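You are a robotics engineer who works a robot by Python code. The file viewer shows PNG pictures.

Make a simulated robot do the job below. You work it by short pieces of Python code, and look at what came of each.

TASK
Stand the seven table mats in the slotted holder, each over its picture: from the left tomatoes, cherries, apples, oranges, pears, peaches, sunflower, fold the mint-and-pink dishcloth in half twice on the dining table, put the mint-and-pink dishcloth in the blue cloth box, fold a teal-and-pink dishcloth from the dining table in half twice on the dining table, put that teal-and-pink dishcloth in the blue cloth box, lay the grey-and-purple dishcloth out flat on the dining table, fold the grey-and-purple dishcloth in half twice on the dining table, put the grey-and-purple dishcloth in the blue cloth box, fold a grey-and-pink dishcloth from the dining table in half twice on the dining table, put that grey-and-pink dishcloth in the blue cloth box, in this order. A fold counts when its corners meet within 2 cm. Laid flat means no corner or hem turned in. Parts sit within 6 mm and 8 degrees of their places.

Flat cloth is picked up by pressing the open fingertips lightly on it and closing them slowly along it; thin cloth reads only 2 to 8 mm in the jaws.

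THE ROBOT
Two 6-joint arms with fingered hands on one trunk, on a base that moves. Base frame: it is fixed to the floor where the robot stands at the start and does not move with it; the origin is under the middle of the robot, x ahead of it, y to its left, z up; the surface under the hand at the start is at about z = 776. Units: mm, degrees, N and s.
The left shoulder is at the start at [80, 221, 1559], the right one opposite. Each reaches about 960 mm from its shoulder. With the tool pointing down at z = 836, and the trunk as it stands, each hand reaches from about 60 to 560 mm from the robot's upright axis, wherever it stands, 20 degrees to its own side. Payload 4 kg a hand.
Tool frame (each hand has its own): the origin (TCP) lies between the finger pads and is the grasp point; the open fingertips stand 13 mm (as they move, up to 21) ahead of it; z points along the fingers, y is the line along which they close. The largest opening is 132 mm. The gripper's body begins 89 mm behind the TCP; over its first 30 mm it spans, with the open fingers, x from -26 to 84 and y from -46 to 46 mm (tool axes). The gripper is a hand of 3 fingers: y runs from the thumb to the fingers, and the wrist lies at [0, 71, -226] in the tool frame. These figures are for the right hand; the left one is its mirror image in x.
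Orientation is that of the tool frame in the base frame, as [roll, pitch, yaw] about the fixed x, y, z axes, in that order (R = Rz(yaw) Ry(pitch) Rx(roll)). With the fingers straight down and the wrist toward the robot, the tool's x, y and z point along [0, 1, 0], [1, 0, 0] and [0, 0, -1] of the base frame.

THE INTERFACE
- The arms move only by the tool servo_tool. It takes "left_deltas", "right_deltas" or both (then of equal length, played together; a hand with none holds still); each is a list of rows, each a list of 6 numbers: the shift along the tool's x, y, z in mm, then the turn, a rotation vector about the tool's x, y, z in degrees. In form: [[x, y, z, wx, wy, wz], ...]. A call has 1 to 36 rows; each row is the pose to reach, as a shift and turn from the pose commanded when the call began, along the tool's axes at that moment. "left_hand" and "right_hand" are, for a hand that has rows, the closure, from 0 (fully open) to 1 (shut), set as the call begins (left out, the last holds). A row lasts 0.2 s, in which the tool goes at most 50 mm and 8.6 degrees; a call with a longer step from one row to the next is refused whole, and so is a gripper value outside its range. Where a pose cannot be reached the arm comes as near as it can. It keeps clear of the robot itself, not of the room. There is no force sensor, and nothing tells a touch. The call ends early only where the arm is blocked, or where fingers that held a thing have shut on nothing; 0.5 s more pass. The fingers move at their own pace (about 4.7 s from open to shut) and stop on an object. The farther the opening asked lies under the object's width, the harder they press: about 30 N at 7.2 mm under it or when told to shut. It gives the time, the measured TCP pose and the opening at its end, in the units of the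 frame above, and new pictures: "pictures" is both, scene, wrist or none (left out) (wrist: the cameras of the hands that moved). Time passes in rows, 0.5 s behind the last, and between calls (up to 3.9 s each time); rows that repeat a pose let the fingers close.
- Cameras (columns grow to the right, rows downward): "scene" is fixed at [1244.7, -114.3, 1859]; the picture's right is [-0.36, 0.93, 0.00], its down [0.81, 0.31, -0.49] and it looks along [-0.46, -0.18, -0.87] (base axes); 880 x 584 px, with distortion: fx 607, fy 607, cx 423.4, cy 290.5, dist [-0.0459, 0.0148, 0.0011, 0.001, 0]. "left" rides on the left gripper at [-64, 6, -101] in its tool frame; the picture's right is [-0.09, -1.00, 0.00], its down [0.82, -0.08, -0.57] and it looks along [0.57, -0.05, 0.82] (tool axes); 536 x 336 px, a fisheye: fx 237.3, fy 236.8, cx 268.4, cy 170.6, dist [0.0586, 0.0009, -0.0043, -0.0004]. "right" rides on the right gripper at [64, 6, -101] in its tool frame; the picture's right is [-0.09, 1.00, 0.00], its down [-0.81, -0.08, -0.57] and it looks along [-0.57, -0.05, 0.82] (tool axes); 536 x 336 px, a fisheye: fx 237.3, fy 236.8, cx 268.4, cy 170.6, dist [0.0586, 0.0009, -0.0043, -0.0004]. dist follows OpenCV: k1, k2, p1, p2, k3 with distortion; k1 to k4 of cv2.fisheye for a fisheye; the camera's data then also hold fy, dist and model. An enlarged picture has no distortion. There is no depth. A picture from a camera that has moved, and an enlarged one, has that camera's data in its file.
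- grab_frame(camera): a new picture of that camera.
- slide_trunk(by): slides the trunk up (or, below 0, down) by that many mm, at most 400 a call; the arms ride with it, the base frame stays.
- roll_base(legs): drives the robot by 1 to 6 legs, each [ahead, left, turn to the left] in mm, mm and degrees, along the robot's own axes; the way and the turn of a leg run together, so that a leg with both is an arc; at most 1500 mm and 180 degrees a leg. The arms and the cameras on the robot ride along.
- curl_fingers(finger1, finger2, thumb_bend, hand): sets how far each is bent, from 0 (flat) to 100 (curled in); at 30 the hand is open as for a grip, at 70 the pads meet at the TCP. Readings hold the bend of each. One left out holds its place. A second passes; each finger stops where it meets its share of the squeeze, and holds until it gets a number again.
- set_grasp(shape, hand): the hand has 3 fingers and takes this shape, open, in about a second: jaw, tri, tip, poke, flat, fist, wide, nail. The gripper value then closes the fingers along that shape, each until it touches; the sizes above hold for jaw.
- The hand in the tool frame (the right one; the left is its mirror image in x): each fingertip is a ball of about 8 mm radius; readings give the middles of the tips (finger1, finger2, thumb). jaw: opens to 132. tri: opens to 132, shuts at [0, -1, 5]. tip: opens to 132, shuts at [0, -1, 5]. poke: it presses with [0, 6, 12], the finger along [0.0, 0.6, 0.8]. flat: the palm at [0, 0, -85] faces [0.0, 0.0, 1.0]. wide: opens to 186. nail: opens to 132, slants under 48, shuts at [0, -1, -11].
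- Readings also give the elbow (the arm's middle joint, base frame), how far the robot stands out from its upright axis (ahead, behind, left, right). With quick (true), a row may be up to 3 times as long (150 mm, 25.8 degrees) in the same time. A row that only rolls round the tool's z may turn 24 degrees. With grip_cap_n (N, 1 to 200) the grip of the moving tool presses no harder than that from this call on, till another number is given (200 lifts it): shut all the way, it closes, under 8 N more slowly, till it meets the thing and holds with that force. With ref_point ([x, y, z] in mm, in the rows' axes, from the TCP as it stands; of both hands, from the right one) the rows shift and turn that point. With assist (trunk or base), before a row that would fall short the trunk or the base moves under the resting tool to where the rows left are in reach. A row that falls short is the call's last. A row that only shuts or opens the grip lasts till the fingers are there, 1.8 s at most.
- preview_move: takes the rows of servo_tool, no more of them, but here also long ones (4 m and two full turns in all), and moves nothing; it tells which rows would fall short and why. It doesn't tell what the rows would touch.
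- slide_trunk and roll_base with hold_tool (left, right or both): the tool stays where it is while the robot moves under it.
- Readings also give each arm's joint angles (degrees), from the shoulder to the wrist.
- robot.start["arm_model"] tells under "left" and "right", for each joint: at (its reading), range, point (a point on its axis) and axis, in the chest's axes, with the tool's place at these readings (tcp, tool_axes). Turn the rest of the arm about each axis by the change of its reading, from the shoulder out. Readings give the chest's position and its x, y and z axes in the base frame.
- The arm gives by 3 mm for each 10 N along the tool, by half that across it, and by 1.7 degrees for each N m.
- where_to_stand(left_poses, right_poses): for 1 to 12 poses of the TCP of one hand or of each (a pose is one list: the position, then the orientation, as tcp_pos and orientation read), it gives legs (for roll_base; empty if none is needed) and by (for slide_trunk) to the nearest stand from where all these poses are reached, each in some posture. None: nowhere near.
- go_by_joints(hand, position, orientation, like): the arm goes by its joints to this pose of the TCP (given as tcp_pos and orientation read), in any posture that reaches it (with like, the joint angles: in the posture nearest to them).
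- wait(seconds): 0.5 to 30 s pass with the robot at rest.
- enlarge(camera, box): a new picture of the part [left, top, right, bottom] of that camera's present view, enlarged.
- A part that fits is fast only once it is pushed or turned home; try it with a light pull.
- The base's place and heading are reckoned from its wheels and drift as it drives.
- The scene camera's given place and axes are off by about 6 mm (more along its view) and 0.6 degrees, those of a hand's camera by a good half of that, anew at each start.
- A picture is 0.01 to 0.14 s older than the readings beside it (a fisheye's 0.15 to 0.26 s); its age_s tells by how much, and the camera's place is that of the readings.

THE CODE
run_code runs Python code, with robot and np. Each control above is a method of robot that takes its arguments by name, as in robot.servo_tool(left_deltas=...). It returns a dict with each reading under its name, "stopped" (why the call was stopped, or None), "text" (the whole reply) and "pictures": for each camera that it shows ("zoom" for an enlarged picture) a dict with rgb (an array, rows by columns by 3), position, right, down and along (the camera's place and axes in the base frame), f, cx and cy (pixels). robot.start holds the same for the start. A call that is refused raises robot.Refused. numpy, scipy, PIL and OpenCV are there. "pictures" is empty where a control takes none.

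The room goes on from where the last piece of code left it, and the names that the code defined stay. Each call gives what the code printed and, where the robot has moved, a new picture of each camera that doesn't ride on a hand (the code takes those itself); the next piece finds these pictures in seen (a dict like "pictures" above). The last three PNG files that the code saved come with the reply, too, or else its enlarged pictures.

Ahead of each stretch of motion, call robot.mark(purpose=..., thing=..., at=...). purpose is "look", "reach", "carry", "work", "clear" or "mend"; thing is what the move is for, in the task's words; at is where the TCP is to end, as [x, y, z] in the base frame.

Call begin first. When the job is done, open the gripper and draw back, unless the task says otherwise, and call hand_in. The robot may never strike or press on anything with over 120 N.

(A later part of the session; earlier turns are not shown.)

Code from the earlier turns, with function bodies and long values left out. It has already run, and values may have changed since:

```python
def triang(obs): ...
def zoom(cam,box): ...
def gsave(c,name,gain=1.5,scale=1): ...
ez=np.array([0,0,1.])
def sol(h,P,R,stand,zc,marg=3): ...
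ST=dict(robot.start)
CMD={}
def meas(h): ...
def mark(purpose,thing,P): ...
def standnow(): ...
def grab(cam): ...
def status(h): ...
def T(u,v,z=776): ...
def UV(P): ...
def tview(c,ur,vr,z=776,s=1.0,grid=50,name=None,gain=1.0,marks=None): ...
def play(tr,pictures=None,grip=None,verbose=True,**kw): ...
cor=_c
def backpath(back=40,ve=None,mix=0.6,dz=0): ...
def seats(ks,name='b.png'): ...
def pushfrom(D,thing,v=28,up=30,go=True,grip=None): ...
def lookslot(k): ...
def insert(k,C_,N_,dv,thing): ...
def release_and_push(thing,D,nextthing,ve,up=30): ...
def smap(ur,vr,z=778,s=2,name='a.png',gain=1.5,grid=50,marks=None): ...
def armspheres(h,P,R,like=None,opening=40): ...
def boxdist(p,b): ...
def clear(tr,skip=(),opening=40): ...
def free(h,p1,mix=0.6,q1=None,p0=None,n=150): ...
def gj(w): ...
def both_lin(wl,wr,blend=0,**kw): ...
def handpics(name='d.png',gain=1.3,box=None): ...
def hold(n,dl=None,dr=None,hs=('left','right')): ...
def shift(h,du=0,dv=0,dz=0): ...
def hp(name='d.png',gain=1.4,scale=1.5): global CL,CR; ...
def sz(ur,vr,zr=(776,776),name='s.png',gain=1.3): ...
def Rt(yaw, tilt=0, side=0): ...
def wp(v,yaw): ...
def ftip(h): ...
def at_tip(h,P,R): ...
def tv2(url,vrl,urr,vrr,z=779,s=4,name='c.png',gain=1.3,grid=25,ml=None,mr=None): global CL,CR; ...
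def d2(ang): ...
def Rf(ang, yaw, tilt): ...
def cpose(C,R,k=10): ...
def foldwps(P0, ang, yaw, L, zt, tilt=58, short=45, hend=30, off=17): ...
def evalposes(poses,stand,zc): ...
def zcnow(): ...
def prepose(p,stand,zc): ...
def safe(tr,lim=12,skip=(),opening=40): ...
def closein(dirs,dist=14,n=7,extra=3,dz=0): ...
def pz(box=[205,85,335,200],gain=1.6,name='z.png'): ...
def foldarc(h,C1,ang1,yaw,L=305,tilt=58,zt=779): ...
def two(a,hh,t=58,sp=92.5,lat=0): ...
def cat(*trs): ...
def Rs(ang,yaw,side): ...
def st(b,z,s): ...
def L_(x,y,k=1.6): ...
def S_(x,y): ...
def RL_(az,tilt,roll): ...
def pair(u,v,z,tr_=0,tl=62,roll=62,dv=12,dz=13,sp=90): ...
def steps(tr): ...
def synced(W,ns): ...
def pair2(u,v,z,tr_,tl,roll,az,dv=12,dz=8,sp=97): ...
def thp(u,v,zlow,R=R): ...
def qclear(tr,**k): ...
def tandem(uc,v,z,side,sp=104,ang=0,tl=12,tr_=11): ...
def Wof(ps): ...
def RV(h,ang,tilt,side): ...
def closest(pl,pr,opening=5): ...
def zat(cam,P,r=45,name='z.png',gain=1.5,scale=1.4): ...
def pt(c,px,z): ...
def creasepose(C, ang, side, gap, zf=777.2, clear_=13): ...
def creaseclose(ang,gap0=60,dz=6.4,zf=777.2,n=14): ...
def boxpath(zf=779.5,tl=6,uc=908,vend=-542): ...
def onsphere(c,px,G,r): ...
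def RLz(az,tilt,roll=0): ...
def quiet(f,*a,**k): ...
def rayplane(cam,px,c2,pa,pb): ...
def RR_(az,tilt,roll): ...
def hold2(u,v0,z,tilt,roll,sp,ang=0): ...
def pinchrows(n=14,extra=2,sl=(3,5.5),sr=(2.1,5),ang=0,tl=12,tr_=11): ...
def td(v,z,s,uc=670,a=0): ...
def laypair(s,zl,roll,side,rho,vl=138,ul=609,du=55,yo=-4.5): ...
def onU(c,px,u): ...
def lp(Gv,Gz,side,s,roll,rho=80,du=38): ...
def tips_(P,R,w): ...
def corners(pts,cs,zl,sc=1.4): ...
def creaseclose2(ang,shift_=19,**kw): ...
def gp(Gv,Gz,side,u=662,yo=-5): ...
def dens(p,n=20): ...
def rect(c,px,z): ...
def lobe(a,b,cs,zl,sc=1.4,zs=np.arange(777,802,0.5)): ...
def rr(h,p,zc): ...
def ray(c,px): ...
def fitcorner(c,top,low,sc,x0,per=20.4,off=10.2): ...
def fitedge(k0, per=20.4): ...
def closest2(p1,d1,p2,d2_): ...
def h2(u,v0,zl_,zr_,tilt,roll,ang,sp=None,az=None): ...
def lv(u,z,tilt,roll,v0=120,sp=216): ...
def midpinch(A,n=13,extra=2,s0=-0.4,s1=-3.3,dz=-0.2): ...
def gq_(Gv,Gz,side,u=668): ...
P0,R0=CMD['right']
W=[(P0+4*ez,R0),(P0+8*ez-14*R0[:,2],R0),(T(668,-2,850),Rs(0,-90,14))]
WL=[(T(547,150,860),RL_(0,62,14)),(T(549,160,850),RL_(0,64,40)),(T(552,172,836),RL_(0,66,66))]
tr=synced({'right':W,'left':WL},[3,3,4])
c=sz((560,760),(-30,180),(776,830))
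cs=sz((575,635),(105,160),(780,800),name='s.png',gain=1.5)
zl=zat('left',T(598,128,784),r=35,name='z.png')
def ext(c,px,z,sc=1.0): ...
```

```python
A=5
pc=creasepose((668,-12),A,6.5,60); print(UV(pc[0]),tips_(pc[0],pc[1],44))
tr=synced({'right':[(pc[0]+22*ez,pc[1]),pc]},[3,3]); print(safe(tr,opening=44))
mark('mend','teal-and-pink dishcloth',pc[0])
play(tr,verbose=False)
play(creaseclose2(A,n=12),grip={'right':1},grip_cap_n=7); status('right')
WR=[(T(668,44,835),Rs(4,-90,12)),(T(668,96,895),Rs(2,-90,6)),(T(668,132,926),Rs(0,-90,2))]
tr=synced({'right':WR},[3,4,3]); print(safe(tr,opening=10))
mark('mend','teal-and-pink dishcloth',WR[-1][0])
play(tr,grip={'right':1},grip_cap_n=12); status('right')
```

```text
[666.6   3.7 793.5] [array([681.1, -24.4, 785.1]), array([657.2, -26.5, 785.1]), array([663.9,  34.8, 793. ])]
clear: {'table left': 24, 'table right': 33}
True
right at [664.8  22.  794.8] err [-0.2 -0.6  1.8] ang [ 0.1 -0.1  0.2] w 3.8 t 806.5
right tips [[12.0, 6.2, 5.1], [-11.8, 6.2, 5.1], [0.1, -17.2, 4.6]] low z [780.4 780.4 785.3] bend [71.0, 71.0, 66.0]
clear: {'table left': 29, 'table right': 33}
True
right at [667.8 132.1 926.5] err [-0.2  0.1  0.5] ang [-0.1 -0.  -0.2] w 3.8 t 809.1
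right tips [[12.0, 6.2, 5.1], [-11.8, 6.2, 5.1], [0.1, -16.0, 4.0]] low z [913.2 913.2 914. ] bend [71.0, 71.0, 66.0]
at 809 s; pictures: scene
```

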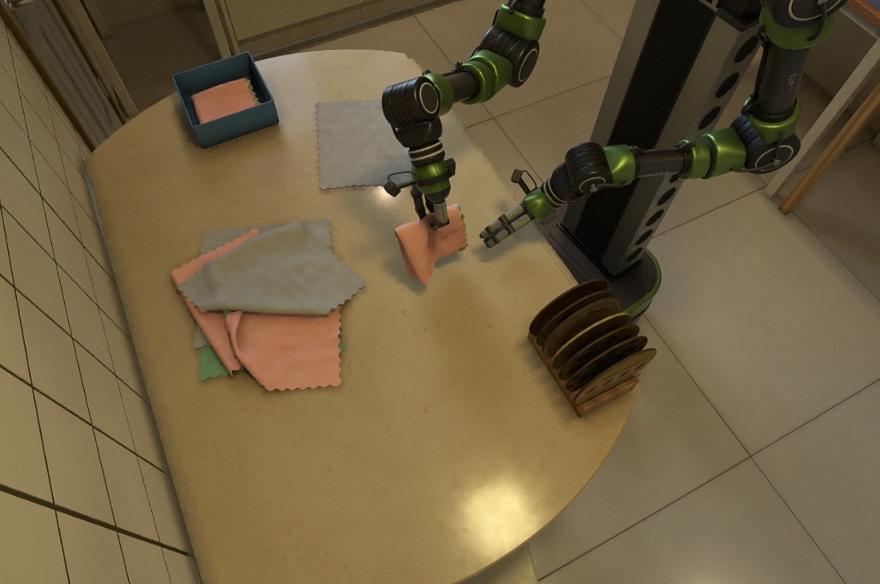

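```python
hp()
cs=sz((560,760),(60,230),(790,940))
zl=zat('left',T(605,145,825),r=75,name='z.png',gain=1.7,scale=1.8)
```

```text
at 810 s; pictures: d.png, s.png, z.png
```

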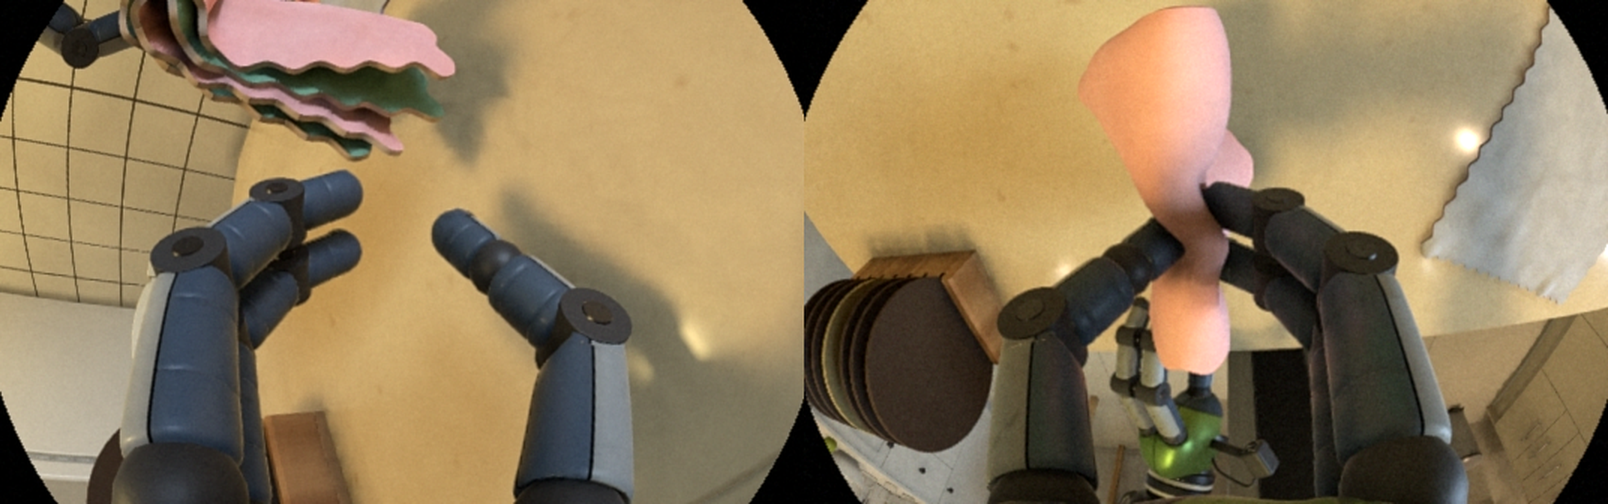

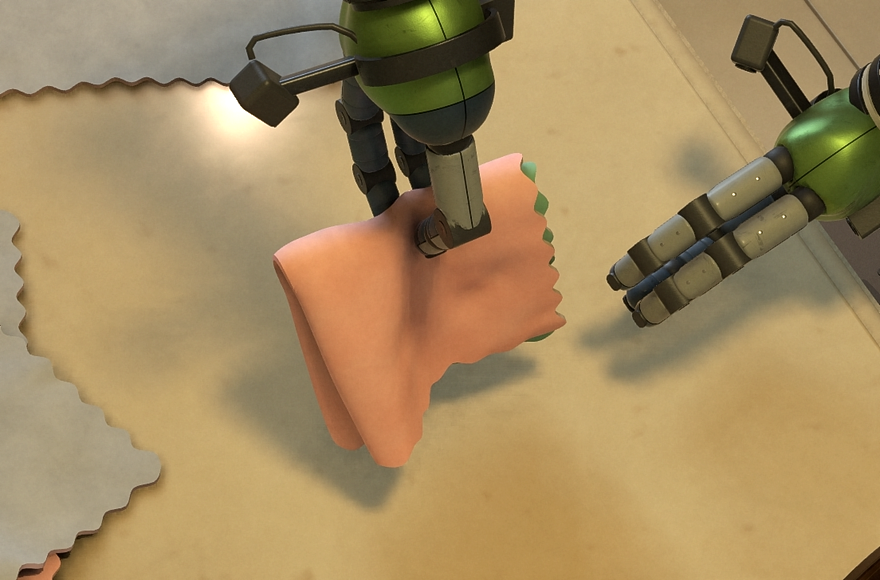

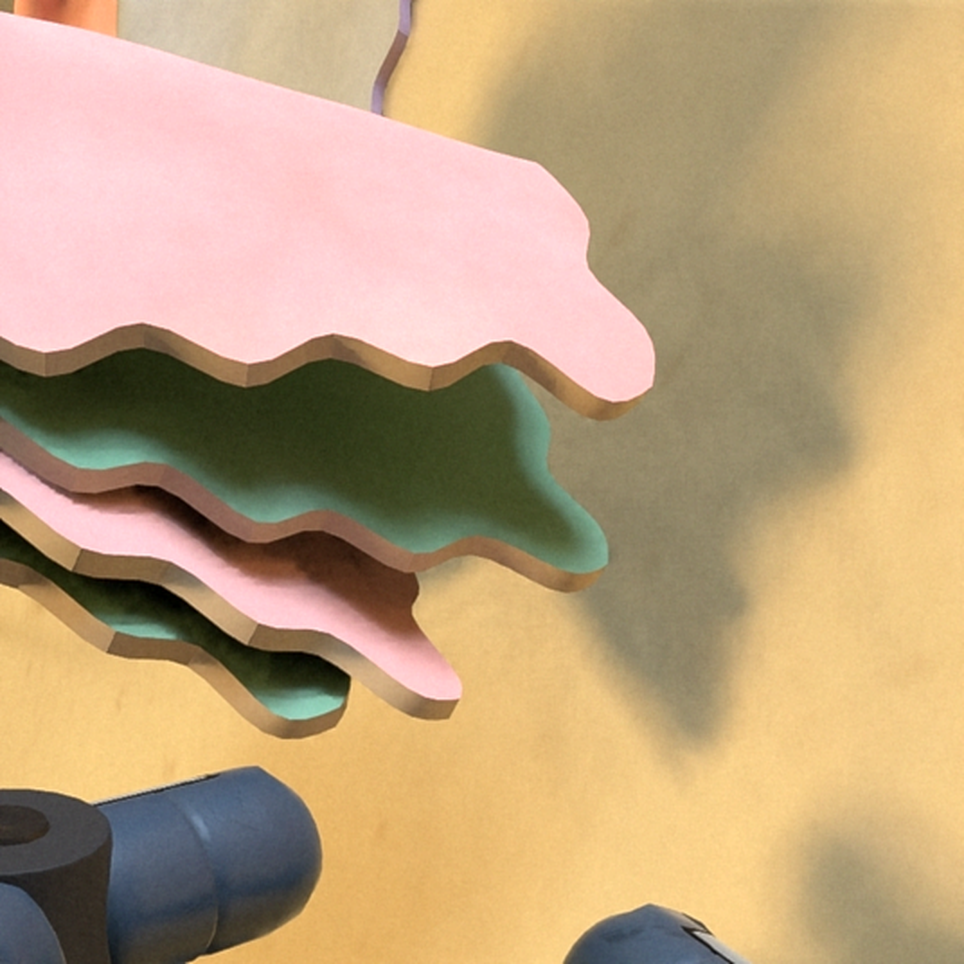

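```python
import inspect
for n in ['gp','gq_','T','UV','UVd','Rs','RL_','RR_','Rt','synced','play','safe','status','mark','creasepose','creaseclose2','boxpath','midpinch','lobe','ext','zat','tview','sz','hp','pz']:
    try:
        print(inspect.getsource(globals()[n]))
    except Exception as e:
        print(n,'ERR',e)
status()
```

```text
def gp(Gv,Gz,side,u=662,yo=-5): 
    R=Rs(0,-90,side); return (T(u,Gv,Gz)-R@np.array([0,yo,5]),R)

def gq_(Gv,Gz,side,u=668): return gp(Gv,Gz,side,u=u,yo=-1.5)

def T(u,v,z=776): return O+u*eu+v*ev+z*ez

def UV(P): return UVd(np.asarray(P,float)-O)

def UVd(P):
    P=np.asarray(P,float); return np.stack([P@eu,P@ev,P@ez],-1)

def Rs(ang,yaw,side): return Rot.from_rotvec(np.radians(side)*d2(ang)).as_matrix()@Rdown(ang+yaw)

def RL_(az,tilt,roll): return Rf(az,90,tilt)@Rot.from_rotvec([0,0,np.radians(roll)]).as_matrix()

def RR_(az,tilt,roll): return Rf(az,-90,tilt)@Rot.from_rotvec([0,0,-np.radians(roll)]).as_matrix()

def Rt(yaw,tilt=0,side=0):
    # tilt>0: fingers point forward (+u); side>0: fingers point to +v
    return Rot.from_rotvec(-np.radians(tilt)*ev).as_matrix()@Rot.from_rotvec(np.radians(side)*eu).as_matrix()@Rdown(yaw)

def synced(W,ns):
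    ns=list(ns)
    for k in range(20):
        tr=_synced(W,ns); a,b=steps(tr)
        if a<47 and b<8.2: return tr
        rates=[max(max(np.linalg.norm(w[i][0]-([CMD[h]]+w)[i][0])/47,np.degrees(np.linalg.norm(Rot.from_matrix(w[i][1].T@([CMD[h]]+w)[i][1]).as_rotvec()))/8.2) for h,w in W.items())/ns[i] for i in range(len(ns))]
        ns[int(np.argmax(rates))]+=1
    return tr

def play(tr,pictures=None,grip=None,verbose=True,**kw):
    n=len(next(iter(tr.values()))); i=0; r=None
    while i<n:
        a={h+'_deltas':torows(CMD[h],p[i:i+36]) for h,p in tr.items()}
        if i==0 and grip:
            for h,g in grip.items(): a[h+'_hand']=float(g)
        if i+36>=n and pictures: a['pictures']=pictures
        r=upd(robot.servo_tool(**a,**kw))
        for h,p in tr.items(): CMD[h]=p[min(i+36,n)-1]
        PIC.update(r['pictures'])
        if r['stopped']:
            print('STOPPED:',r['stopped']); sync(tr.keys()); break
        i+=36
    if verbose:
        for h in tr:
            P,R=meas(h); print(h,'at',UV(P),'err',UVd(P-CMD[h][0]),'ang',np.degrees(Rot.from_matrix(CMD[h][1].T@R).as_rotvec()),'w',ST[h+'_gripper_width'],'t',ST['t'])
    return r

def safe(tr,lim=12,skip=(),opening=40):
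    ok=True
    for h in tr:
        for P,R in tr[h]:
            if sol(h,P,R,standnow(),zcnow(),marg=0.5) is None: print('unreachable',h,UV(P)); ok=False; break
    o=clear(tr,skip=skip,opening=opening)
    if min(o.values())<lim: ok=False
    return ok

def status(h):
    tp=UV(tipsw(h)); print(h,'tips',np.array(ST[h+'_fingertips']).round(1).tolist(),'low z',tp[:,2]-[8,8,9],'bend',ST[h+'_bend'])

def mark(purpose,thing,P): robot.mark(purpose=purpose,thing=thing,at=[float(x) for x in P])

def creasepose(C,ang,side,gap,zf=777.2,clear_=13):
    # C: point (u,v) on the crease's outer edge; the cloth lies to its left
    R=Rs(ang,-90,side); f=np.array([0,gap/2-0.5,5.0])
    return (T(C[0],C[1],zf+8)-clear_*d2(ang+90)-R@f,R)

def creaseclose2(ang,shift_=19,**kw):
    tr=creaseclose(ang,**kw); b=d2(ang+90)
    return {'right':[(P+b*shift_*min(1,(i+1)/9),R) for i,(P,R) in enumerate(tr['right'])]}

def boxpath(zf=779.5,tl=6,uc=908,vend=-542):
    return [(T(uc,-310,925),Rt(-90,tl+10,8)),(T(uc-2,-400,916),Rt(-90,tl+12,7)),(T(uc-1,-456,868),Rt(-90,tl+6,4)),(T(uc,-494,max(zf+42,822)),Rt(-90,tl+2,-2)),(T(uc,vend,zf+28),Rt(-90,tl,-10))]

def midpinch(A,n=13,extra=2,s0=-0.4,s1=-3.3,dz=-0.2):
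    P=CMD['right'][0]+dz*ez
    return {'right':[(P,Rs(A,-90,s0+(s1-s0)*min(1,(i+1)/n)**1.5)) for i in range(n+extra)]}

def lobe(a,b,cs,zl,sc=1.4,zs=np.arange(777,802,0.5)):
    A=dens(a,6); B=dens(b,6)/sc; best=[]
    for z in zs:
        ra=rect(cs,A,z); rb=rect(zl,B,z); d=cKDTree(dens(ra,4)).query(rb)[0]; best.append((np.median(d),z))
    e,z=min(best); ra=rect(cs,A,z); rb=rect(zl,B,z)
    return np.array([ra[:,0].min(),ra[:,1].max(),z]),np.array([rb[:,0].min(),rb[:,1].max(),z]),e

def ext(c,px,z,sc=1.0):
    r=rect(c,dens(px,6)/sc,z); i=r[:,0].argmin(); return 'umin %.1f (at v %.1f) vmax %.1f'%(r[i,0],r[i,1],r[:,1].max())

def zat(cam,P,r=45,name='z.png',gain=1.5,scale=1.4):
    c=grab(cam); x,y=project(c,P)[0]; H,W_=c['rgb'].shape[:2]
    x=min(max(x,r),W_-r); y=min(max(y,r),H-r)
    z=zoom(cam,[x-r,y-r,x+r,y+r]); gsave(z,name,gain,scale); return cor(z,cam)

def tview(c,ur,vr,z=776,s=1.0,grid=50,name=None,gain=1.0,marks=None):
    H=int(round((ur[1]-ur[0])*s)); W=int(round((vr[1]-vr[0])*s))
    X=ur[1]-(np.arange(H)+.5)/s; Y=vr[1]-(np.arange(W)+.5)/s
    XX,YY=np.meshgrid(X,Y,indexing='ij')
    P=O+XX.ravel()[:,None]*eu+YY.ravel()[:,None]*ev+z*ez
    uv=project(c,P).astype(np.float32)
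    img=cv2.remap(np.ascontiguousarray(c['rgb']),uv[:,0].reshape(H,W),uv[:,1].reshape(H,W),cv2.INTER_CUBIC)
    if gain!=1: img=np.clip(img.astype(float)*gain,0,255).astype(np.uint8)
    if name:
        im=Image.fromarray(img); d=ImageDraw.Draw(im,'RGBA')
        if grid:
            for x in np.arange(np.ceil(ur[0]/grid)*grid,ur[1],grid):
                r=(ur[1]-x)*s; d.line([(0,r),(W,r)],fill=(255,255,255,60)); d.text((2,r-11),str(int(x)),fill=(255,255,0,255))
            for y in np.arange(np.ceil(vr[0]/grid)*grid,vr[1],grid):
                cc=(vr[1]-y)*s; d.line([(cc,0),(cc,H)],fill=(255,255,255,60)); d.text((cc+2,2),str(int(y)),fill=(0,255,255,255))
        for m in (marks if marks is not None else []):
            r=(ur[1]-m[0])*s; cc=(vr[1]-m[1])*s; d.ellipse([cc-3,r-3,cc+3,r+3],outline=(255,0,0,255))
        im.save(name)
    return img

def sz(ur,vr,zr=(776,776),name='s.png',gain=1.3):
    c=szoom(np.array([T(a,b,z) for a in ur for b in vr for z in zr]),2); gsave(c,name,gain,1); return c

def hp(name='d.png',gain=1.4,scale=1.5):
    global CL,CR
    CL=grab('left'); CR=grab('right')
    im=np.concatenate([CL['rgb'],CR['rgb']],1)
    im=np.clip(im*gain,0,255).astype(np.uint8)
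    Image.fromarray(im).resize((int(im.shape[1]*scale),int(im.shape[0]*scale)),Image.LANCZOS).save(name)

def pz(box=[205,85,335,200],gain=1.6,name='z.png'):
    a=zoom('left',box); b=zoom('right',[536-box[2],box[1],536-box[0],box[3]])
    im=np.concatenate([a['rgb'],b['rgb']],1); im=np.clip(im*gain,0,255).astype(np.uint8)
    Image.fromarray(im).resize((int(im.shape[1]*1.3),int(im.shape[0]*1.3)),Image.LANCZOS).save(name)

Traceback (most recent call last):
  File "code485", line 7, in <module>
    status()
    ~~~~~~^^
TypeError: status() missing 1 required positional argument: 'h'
at 810 s; pictures: none, as the robot has not moved
```

```python
for h in ('left','right'):
    P,R=meas(h); print(h,UV(P),ST[h+'_gripper_width']); status(h)
print(standnow(),zcnow())
cs=sz((560,780),(20,220),(776,930),name='s.png')
zl=zat('left',T(640,130,830),r=90,name='z.png',gain=1.5,scale=1.4)
hp()
```

```text
left [551.9 173.  836.4] 24.7
left tips [[-12.1, 20.0, 4.5], [11.8, 20.4, 5.4], [0.7, -21.1, 3.5]] low z [847.7 838.8 808.1] bend [63.0, 63.0, 63.0]
right [667.8 132.1 926.5] 3.8
right tips [[12.0, 6.2, 5.1], [-11.8, 6.2, 5.1], [0.1, -16.0, 4.0]] low z [913.2 913.2 914. ] bend [71.0, 71.0, 66.0]
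[117.6  37.3   7.3] 1370.4
at 810 s; pictures: s.png, z.png, d.png
```

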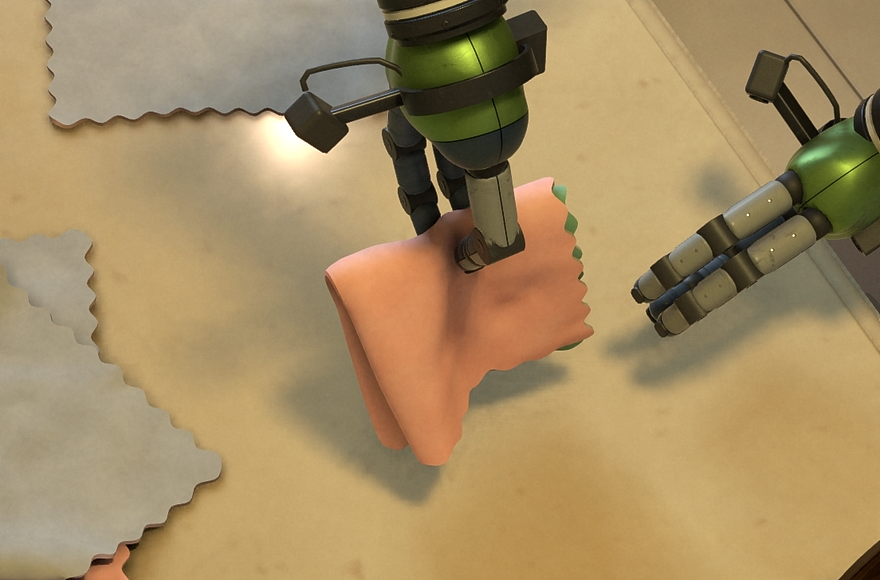

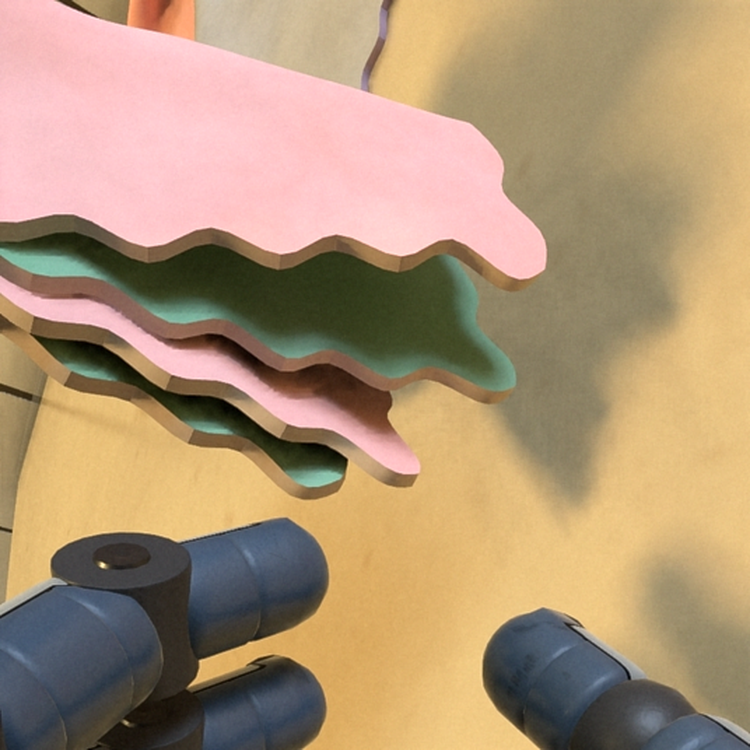

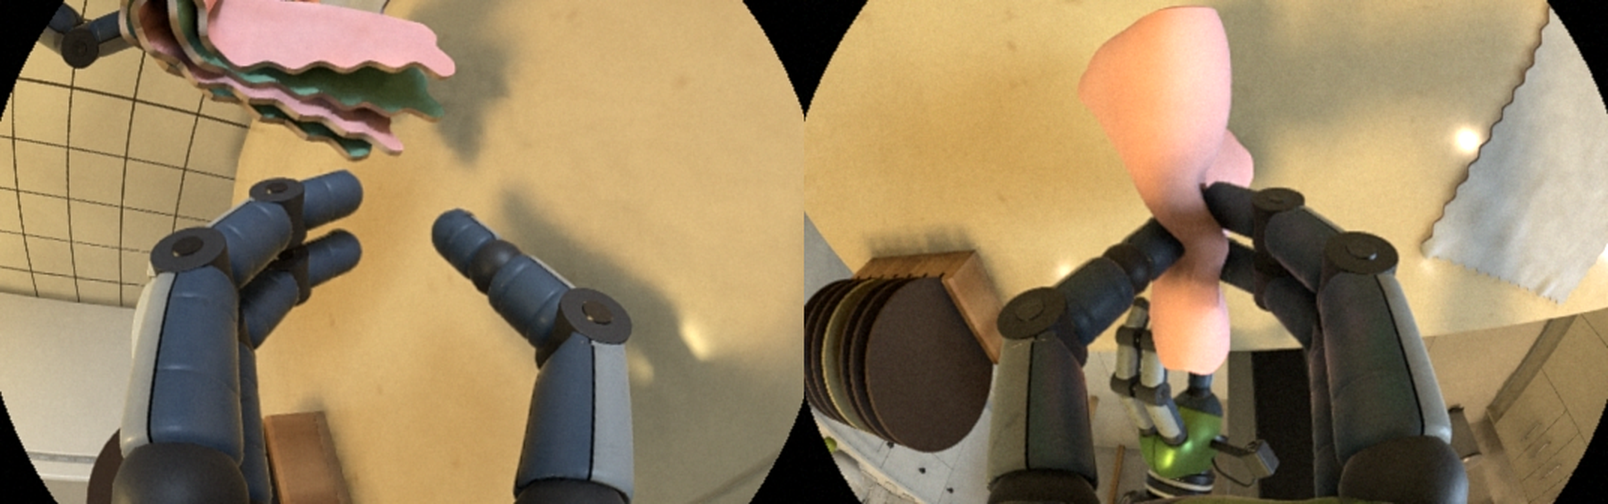

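```python
print(UV(zl['position']))
tipsL=np.array([(540,270),(512,385),(416,478),(338,485)])/1.4
print(UV(triang([cs,zl],[(592,333),(338/1.4,485/1.4)])[0]) if False else '')
for u in (590,600,610):
    print(u,[np.round(UV(onU(zl,p,u)),0).tolist() for p in tipsL])
for u in (590,600,610):
    print(u,np.round(UV(onU(cs,(592,333),u)),0), np.round(UV(onU(cs,(576,346),u)),0))
```

```text
[472.6 117.4 904.3]

590 [[357.0, 490.0, 826.0], [345.0, 502.0, 819.0], [331.0, 517.0, 827.0], [327.0, 521.0, 839.0]]
600 [[364.0, 497.0, 819.0], [352.0, 510.0, 812.0], [336.0, 526.0, 820.0], [332.0, 531.0, 834.0]]
610 [[371.0, 504.0, 812.0], [358.0, 518.0, 805.0], [341.0, 536.0, 813.0], [337.0, 541.0, 828.0]]
590 [330. 518. 812.] [341. 507. 779.]
600 [328. 536. 838.] [338. 525. 805.]
610 [325. 553. 864.] [335. 543. 832.]
at 810 s; pictures: none, as the robot has not moved
```

```python
for u in (590,600,610):
    print(u,[np.round(onU(zl,p,u),0).tolist() for p in tipsL])
for u in (590,600,610):
    print(u,np.round(onU(cs,(592,333),u),0), np.round(onU(cs,(576,346),u),0))
P,res=triang([(cs,(592,333)),(zl,tipsL[3])]); print(UV(P),res)
P,res=triang([(cs,(576,346)),(zl,tipsL[2])]); print(UV(P),res)
```

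```text
590 [[590.0, 122.0, 826.0], [590.0, 138.0, 819.0], [590.0, 159.0, 827.0], [590.0, 165.0, 839.0]]
600 [[600.0, 122.0, 819.0], [600.0, 140.0, 812.0], [600.0, 162.0, 820.0], [600.0, 169.0, 834.0]]
610 [[610.0, 122.0, 812.0], [610.0, 142.0, 805.0], [610.0, 166.0, 813.0], [610.0, 173.0, 828.0]]
590 [590. 160. 812.] [590. 145. 779.]
600 [600. 175. 838.] [600. 160. 805.]
610 [610. 190. 864.] [610. 175. 832.]
[598.9 170.4 833.5] [np.float64(1.9006363688323211), np.float64(1.9006363688323629)]
[604.5 165.2 816.2] [np.float64(1.172447292249576), np.float64(1.1724472922495215)]
at 810 s; pictures: none, as the robot has not moved
```

```python
W=[gp(a,b,c,u=668,yo=-5) for a,b,c in [(116,902,4),(88,872,6),(52,838,2),(22,810,-4),(0,796,-8)]]
tr=synced({'right':W},[3,3,3,3,4])
print(safe(tr,opening=10))
mark('work','teal-and-pink dishcloth',W[-1][0])
r=play(tr)
status('right')
```

```text
clear: {'table left': 29, 'table right': 47}
True
right at [667.6  -3.7 802.6] err [-0.4  0.6  1. ] ang [ 0.2  0.  -0.1] w 4.1 t 813.2
right tips [[11.8, 5.5, 6.3], [-11.8, 6.2, 5.1], [0.2, -15.1, 4.0]] low z [789.1 790.4 787.6] bend [71.0, 71.0, 66.0]
at 813 s; pictures: scene
```

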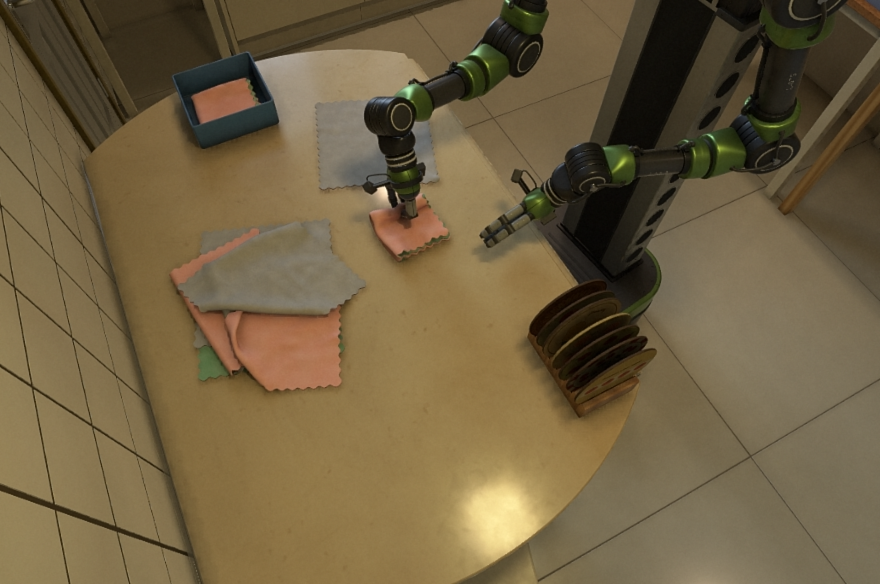

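```python
cs=sz((570,640),(90,170),(776,800),name='s.png')
zl=zat('left',T(595,130,785),r=45,name='z.png',gain=1.5,scale=1.4)
c2=sz((560,780),(-30,190),(776,800),name='s2.png')
```

```text
at 813 s; pictures: s.png, z.png, s2.png
```

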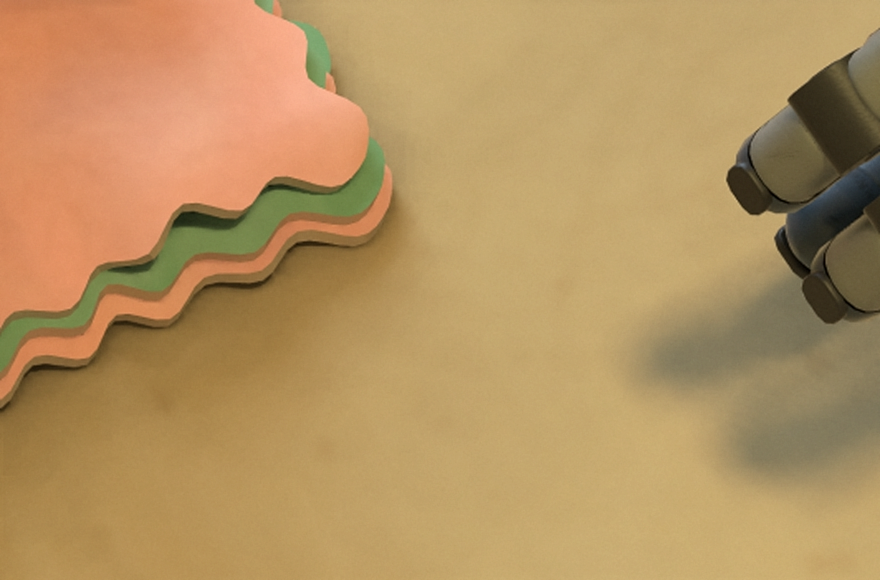

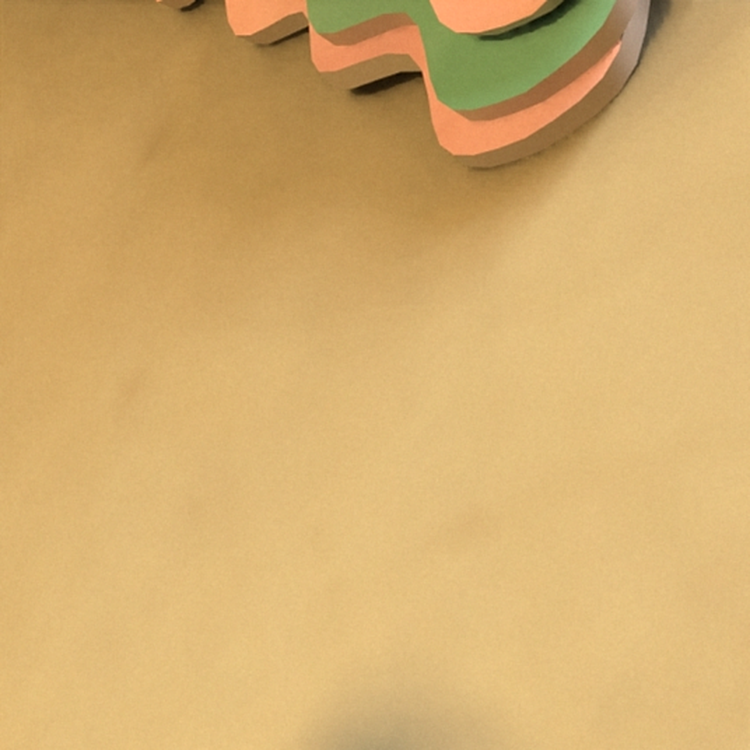

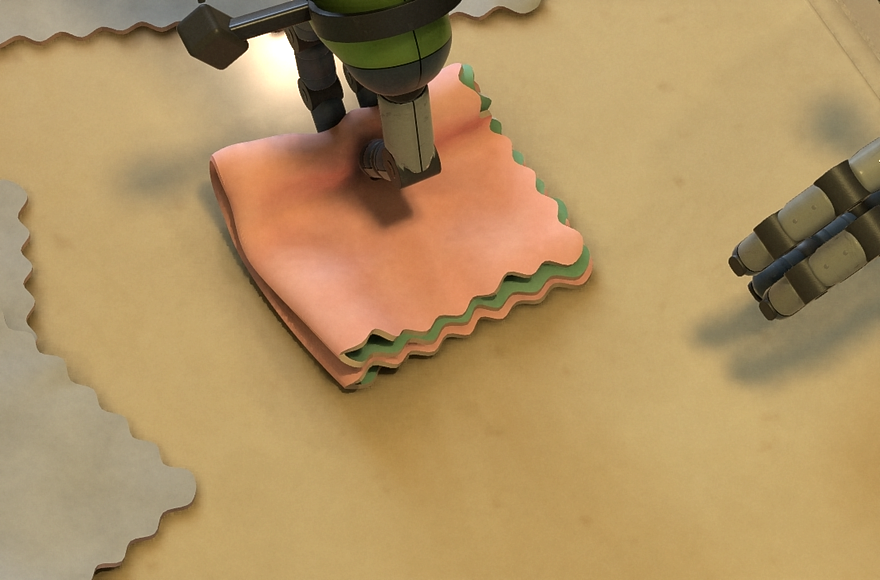

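```python
c=grab('left'); gsave(c,'d.png',1.4,2)
zl=zoom('left',[250,0,370,80]); gsave(zl,'z.png',1.5,1.6); zl=cor(zl,'left')
tview(cs,(570,640),(60,150),z=784,s=8,grid=10,name='t.png',gain=1.3);
```

```text
at 813 s; pictures: d.png, z.png, t.png
```

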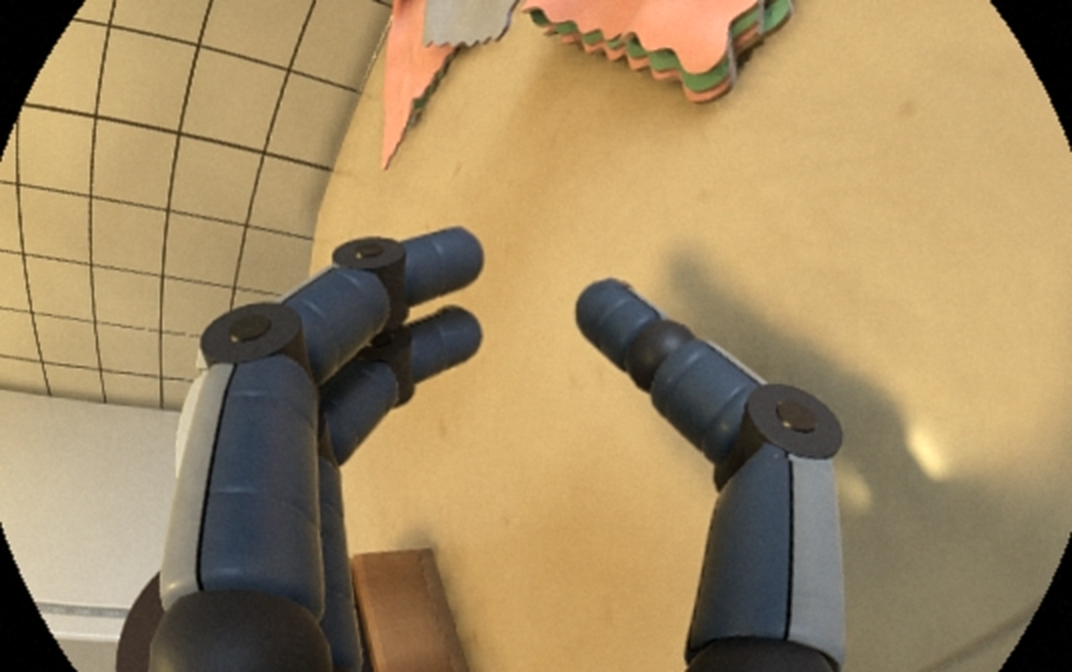

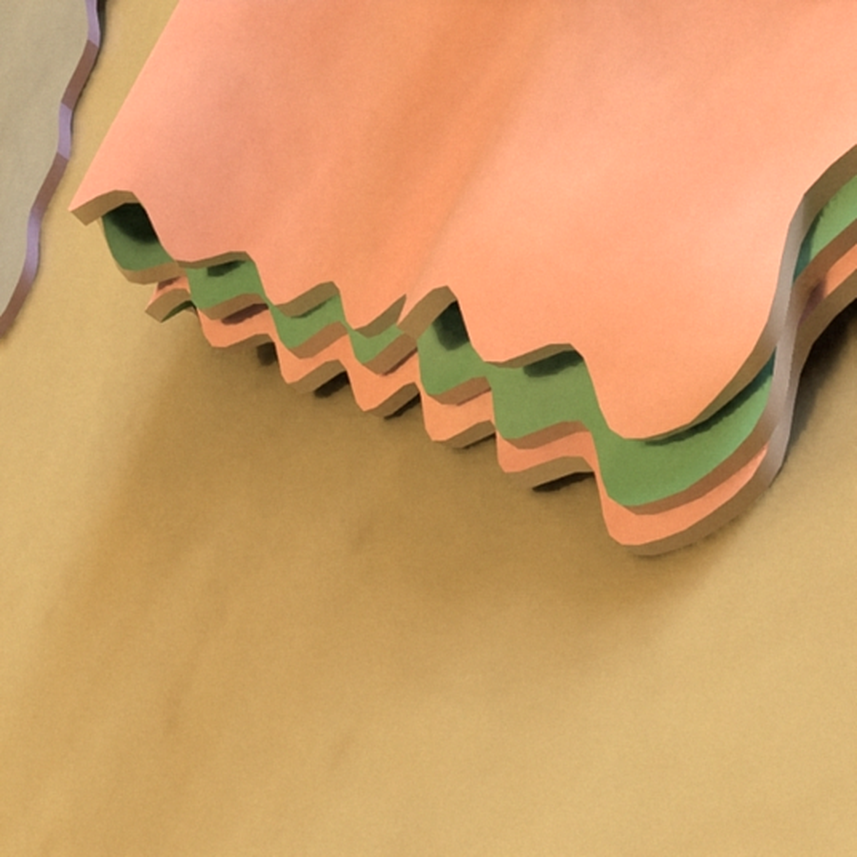

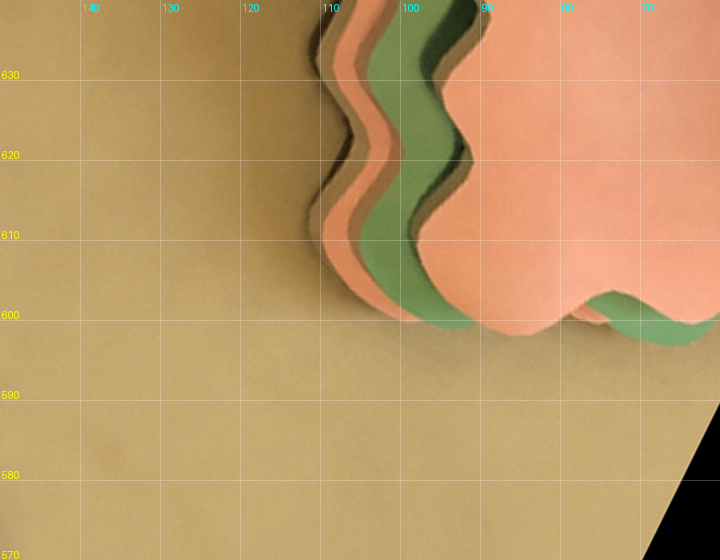

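```python
zl=zoom('left',[320,15,380,60]); gsave(zl,'z.png',2.2,1.6); zl=cor(zl,'left')
z2=zoom('left',[350,0,410,45]); gsave(z2,'z2.png',2.2,1.6); z2=cor(z2,'left')
cs=sz((590,750),(70,120),(776,790),name='s.png',gain=2.0)
```

```text
at 813 s; pictures: z.png, z2.png, s.png
```

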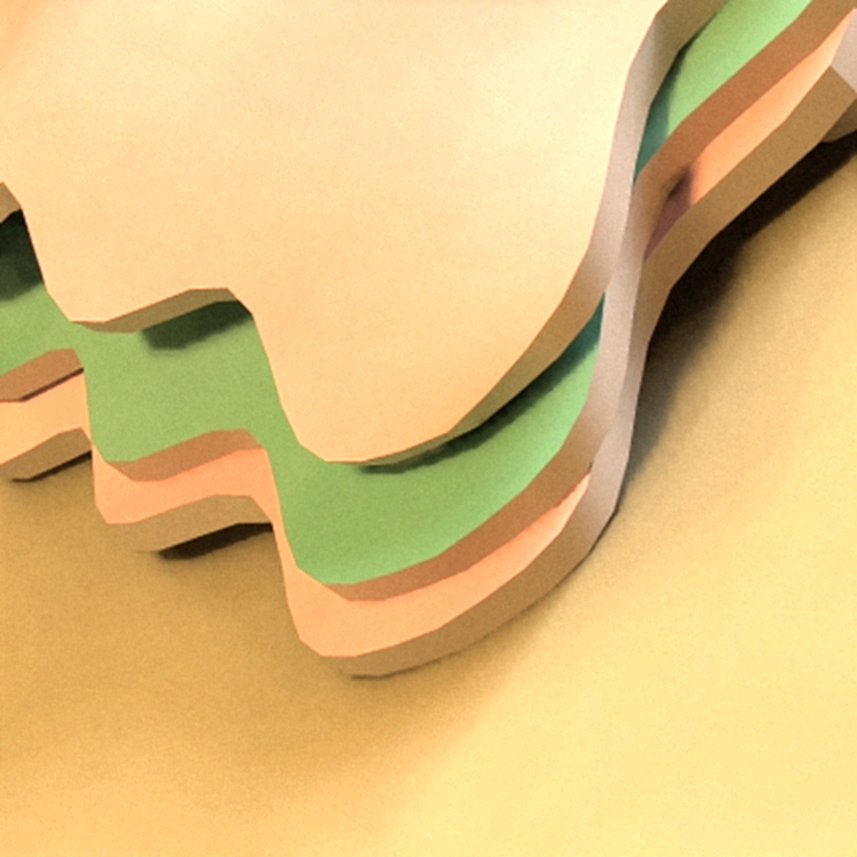

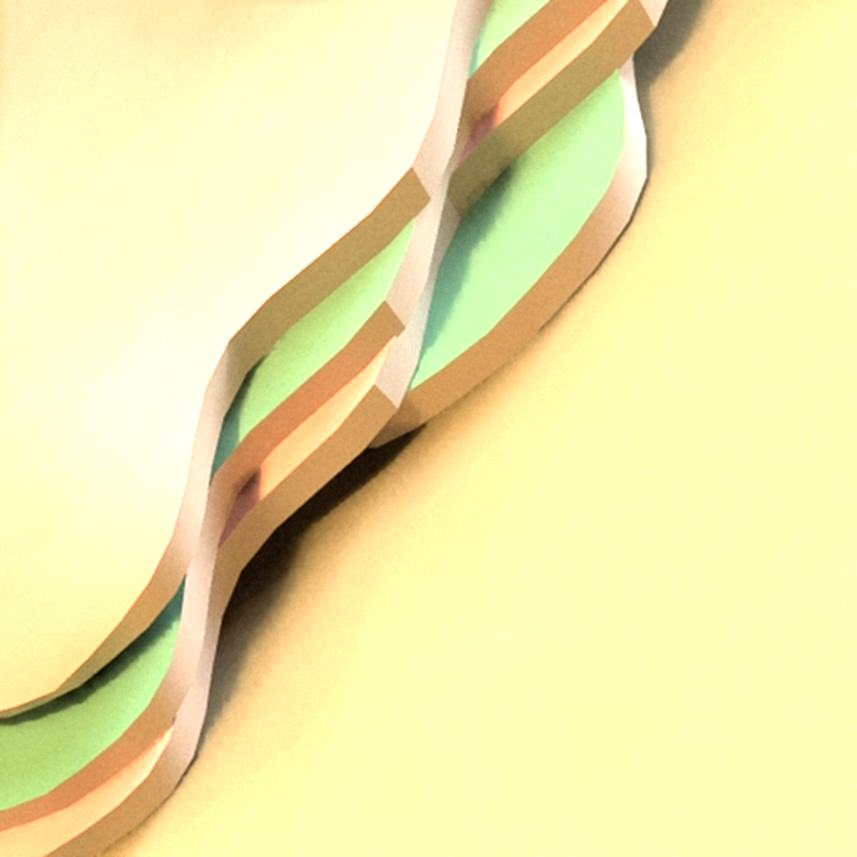

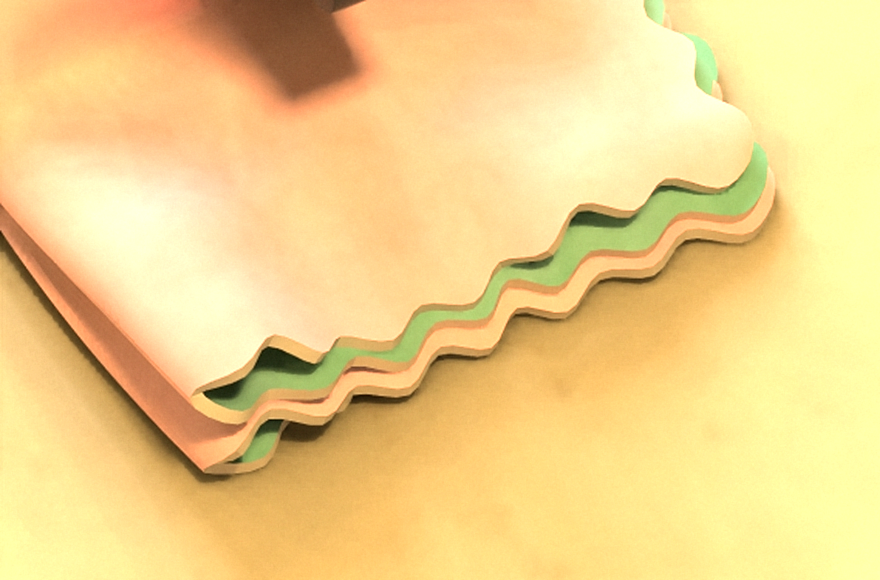

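```python
print('L4',ext(z2,[(375,447),(420,427),(545,330),(600,260),(640,205),(647,150),(632,65)],776.3,1.6))
print('L3',ext(zl,[(300,635),(330,668),(375,677),(460,645),(540,595),(605,535),(630,470),(650,345)],777,1.6))
print('L3 top',ext(zl,[(298,635),(320,655),(370,657),(450,620),(540,560),(585,515),(592,470)],780,1.6))
print('L1 top',ext(zl,[(255,320),(295,440),(325,461),(380,462),(470,420),(540,325),(590,245),(610,130)],787,1.6))
for nm,c,px,z in [('L4',z2,[(375,447),(420,427),(545,330),(600,260),(640,205),(647,150),(632,65)],776.3)]:
    print(rect(c,np.array(px)/1.6,z).round(1))
```

```text
L4 umin 596.2 (at v 62.6) vmax 74.0
L3 umin 598.4 (at v 94.0) vmax 106.1
L3 top umin 597.6 (at v 94.1) vmax 106.0
L1 top umin 601.9 (at v 88.7) vmax 98.4
[[602.7  74. ]
 [600.4  72.4]
 [596.5  66.3]
 [596.2  62.6]
 [596.3  59.7]
 [598.5  57.2]
 [603.7  53.3]]
at 813 s; pictures: none, as the robot has not moved
```

```python
Wr=[gp(a,b,c,u=668,yo=-5) for a,b,c in [(22,828,-3),(62,880,0),(100,935,2)]]
Wl=[(T(552,165,842),RL_(0,65,50)),(T(553,140,852),RL_(0,63,24)),(T(555,116,860),RL_(0,62,0))]
tr=synced({'right':Wr,'left':Wl},[3,4,4])
print(safe(tr,opening=64))
mark('mend','teal-and-pink dishcloth',Wr[-1][0])
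r=play(tr,grip={'left':gj(66)})
```

```text
clear: {'table left': 21, 'table right': 51}
True
right at [667.3  95.1 940.3] err [-0.7  0.2  0.5] ang [-0.1 -0.  -0.1] w 4.1 t 816.2
left at [554.6 116.5 860.6] err [-0.4  0.5  0.6] ang [0.1 0.1 0.3] w 65.5 t 816.2
at 816 s; pictures: scene
```

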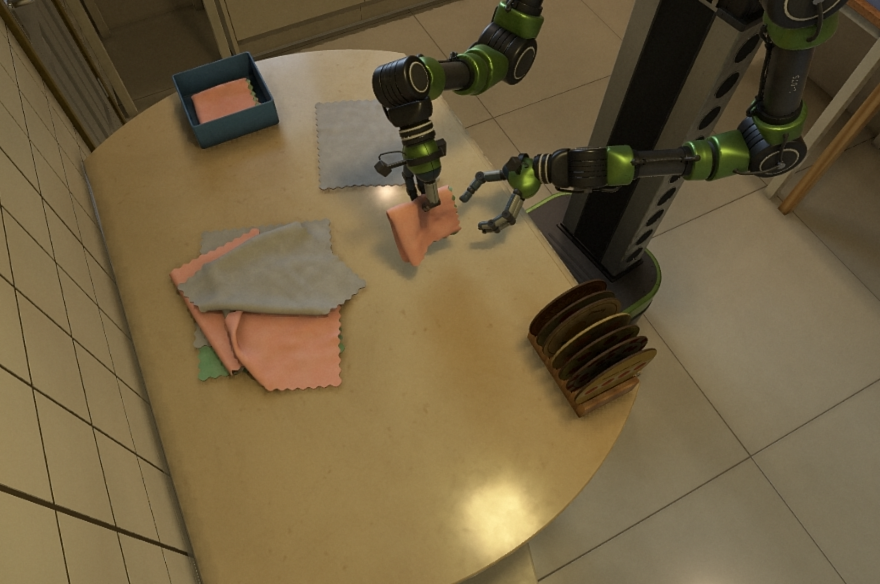

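```python
cs=sz((570,760),(40,180),(800,940),name='s.png')
zl=zat('left',T(600,110,850),r=75,name='z.png',gain=1.5,scale=1.4)
```

```text
at 817 s; pictures: s.png, z.png
```

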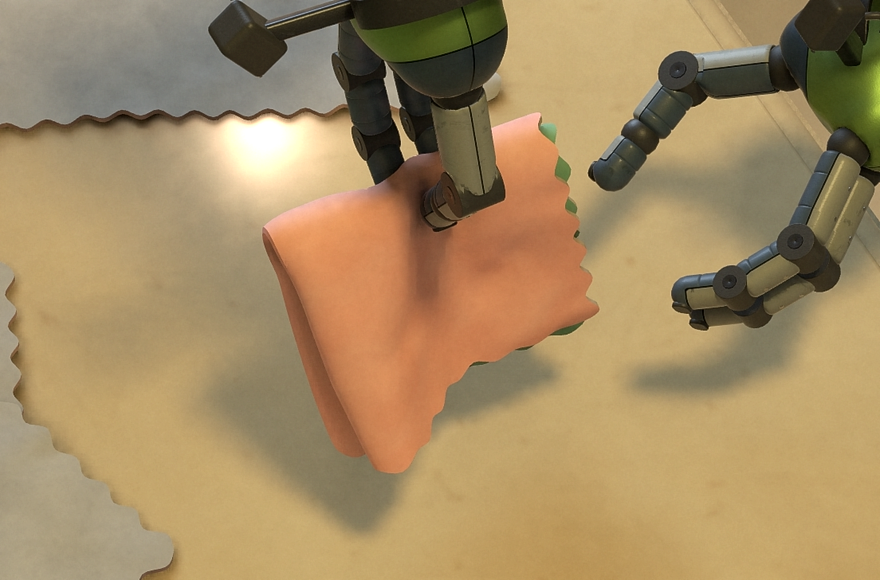

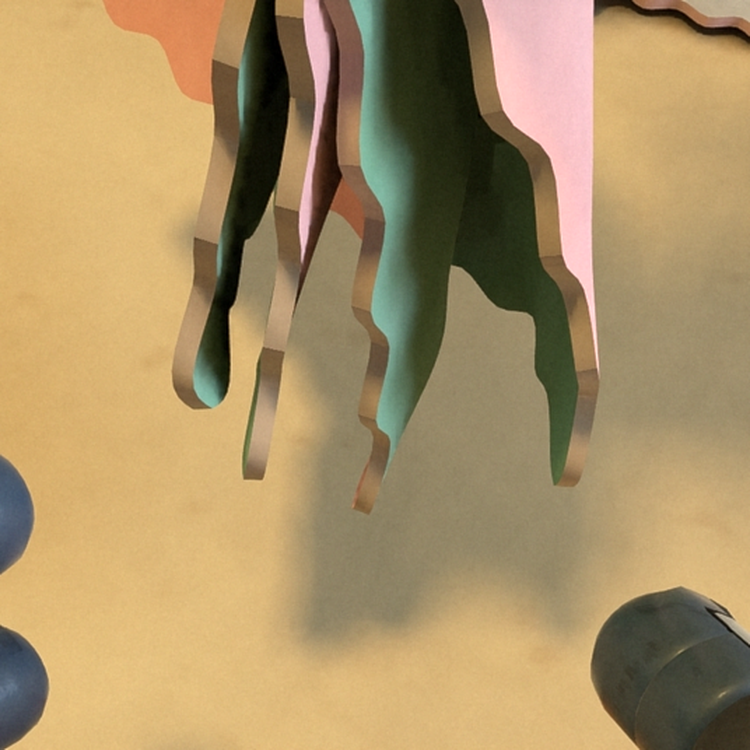

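```python
tipsL=np.array([(203,407),(254,478),(363,512),(570,485)])/1.4
for u in (595,600,605):
    print(u,[np.round(onU(zl,p,u),0).tolist() for p in tipsL])
P,res=triang([(cs,(598,314)),(zl,np.array((185,385))/1.4)]); print(UV(P),res)
P,res=triang([(cs,(578,330)),(zl,np.array((254,474))/1.4)]); print(UV(P),res)
P,res=triang([(cs,(591,281)),(zl,np.array((205,243))/1.4)]); print(UV(P),res)
print([np.round(onU(zl,np.array(p)/1.4,600),0).tolist() for p in [(195,240),(212,62),(596,372),(562,258),(500,112)]])
```

```text
595 [[595.0, 133.0, 855.0], [595.0, 126.0, 841.0], [595.0, 109.0, 835.0], [595.0, 80.0, 845.0]]
600 [[600.0, 134.0, 850.0], [600.0, 127.0, 835.0], [600.0, 109.0, 829.0], [600.0, 78.0, 839.0]]
605 [[605.0, 135.0, 844.0], [605.0, 127.0, 829.0], [605.0, 108.0, 822.0], [605.0, 76.0, 834.0]]
[599.7 138.5 852.1] [np.float64(2.3538565851611435), np.float64(2.3538565851610627)]
[603.5 128.8 829.6] [np.float64(2.259054524109602), np.float64(2.259054524109629)]
[602.2 134.8 874.1] [np.float64(1.8824473104503483), np.float64(1.882447310450534)]
[[600.0, 134.0, 878.0], [600.0, 131.0, 899.0], [600.0, 81.0, 863.0], [600.0, 91.0, 880.0], [600.0, 102.0, 897.0]]
at 817 s; pictures: none, as the robot has not moved
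```

```python
L0=(T(613,107,868),RL_(0,62,0))
tr=synced({'left':[(T(572,107,868),RL_(0,62,0)),L0]},[2,3])
print(safe(tr,opening=74), closest(L0,CMD['right'],74))
def pair(s,zl,vl,roll,side,rho=70,du=51):
    return laypair(s,zl,roll,side,rho,vl=vl,ul=613,du=du,yo=-5)
ps=[pair(20,866,113,12,-3),pair(36,860,122,28,-8),pair(48,852,128,40,-12),pair(70,830,130,56,-8),pair(92,813,130,68,-4)]
for p in ps:
    print(UV(p[0][0]).round(0),UV(p[1][0]).round(0),closest(p[0],p[1],20),sol('left',*p[0],standnow(),zcnow()) is not None,sol('right',*p[1],standnow(),zcnow()) is not None)
```

```text
clear: {}
True (70, 17, 16, 145, 135)
[613. 113. 866.] [668.  84. 935.] (65, 16, 17, 141, 129) True True
[613. 122. 860.] [668.  77. 920.] (56, 16, 17, 132, 121) True True
[613. 128. 852.] [668.  72. 903.] (51, 16, 17, 123, 116) True True
[613. 130. 830.] [668.  60. 858.] (43, 16, 13, 127, 119) True True
[613. 130. 813.] [668.  55. 814.] (35, 16, 13, 123, 118) True True
at 817 s; pictures: none, as the robot has not moved
```

```python
mark('reach','teal-and-pink dishcloth corners',L0[0])
r=play(tr,grip={'left':gj(74)})
zl=zat('left',L0[0],r=110,name='z.png',gain=1.5,scale=1.4)
cs=sz((570,760),(40,180),(800,940),name='s.png')
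```

```text
left at [612.5 107.5 868.4] err [-0.5  0.5  0.4] ang [0.2 0.1 0.4] w 72.5 t 818.4
at 818 s; pictures: scene, z.png, s.png
```

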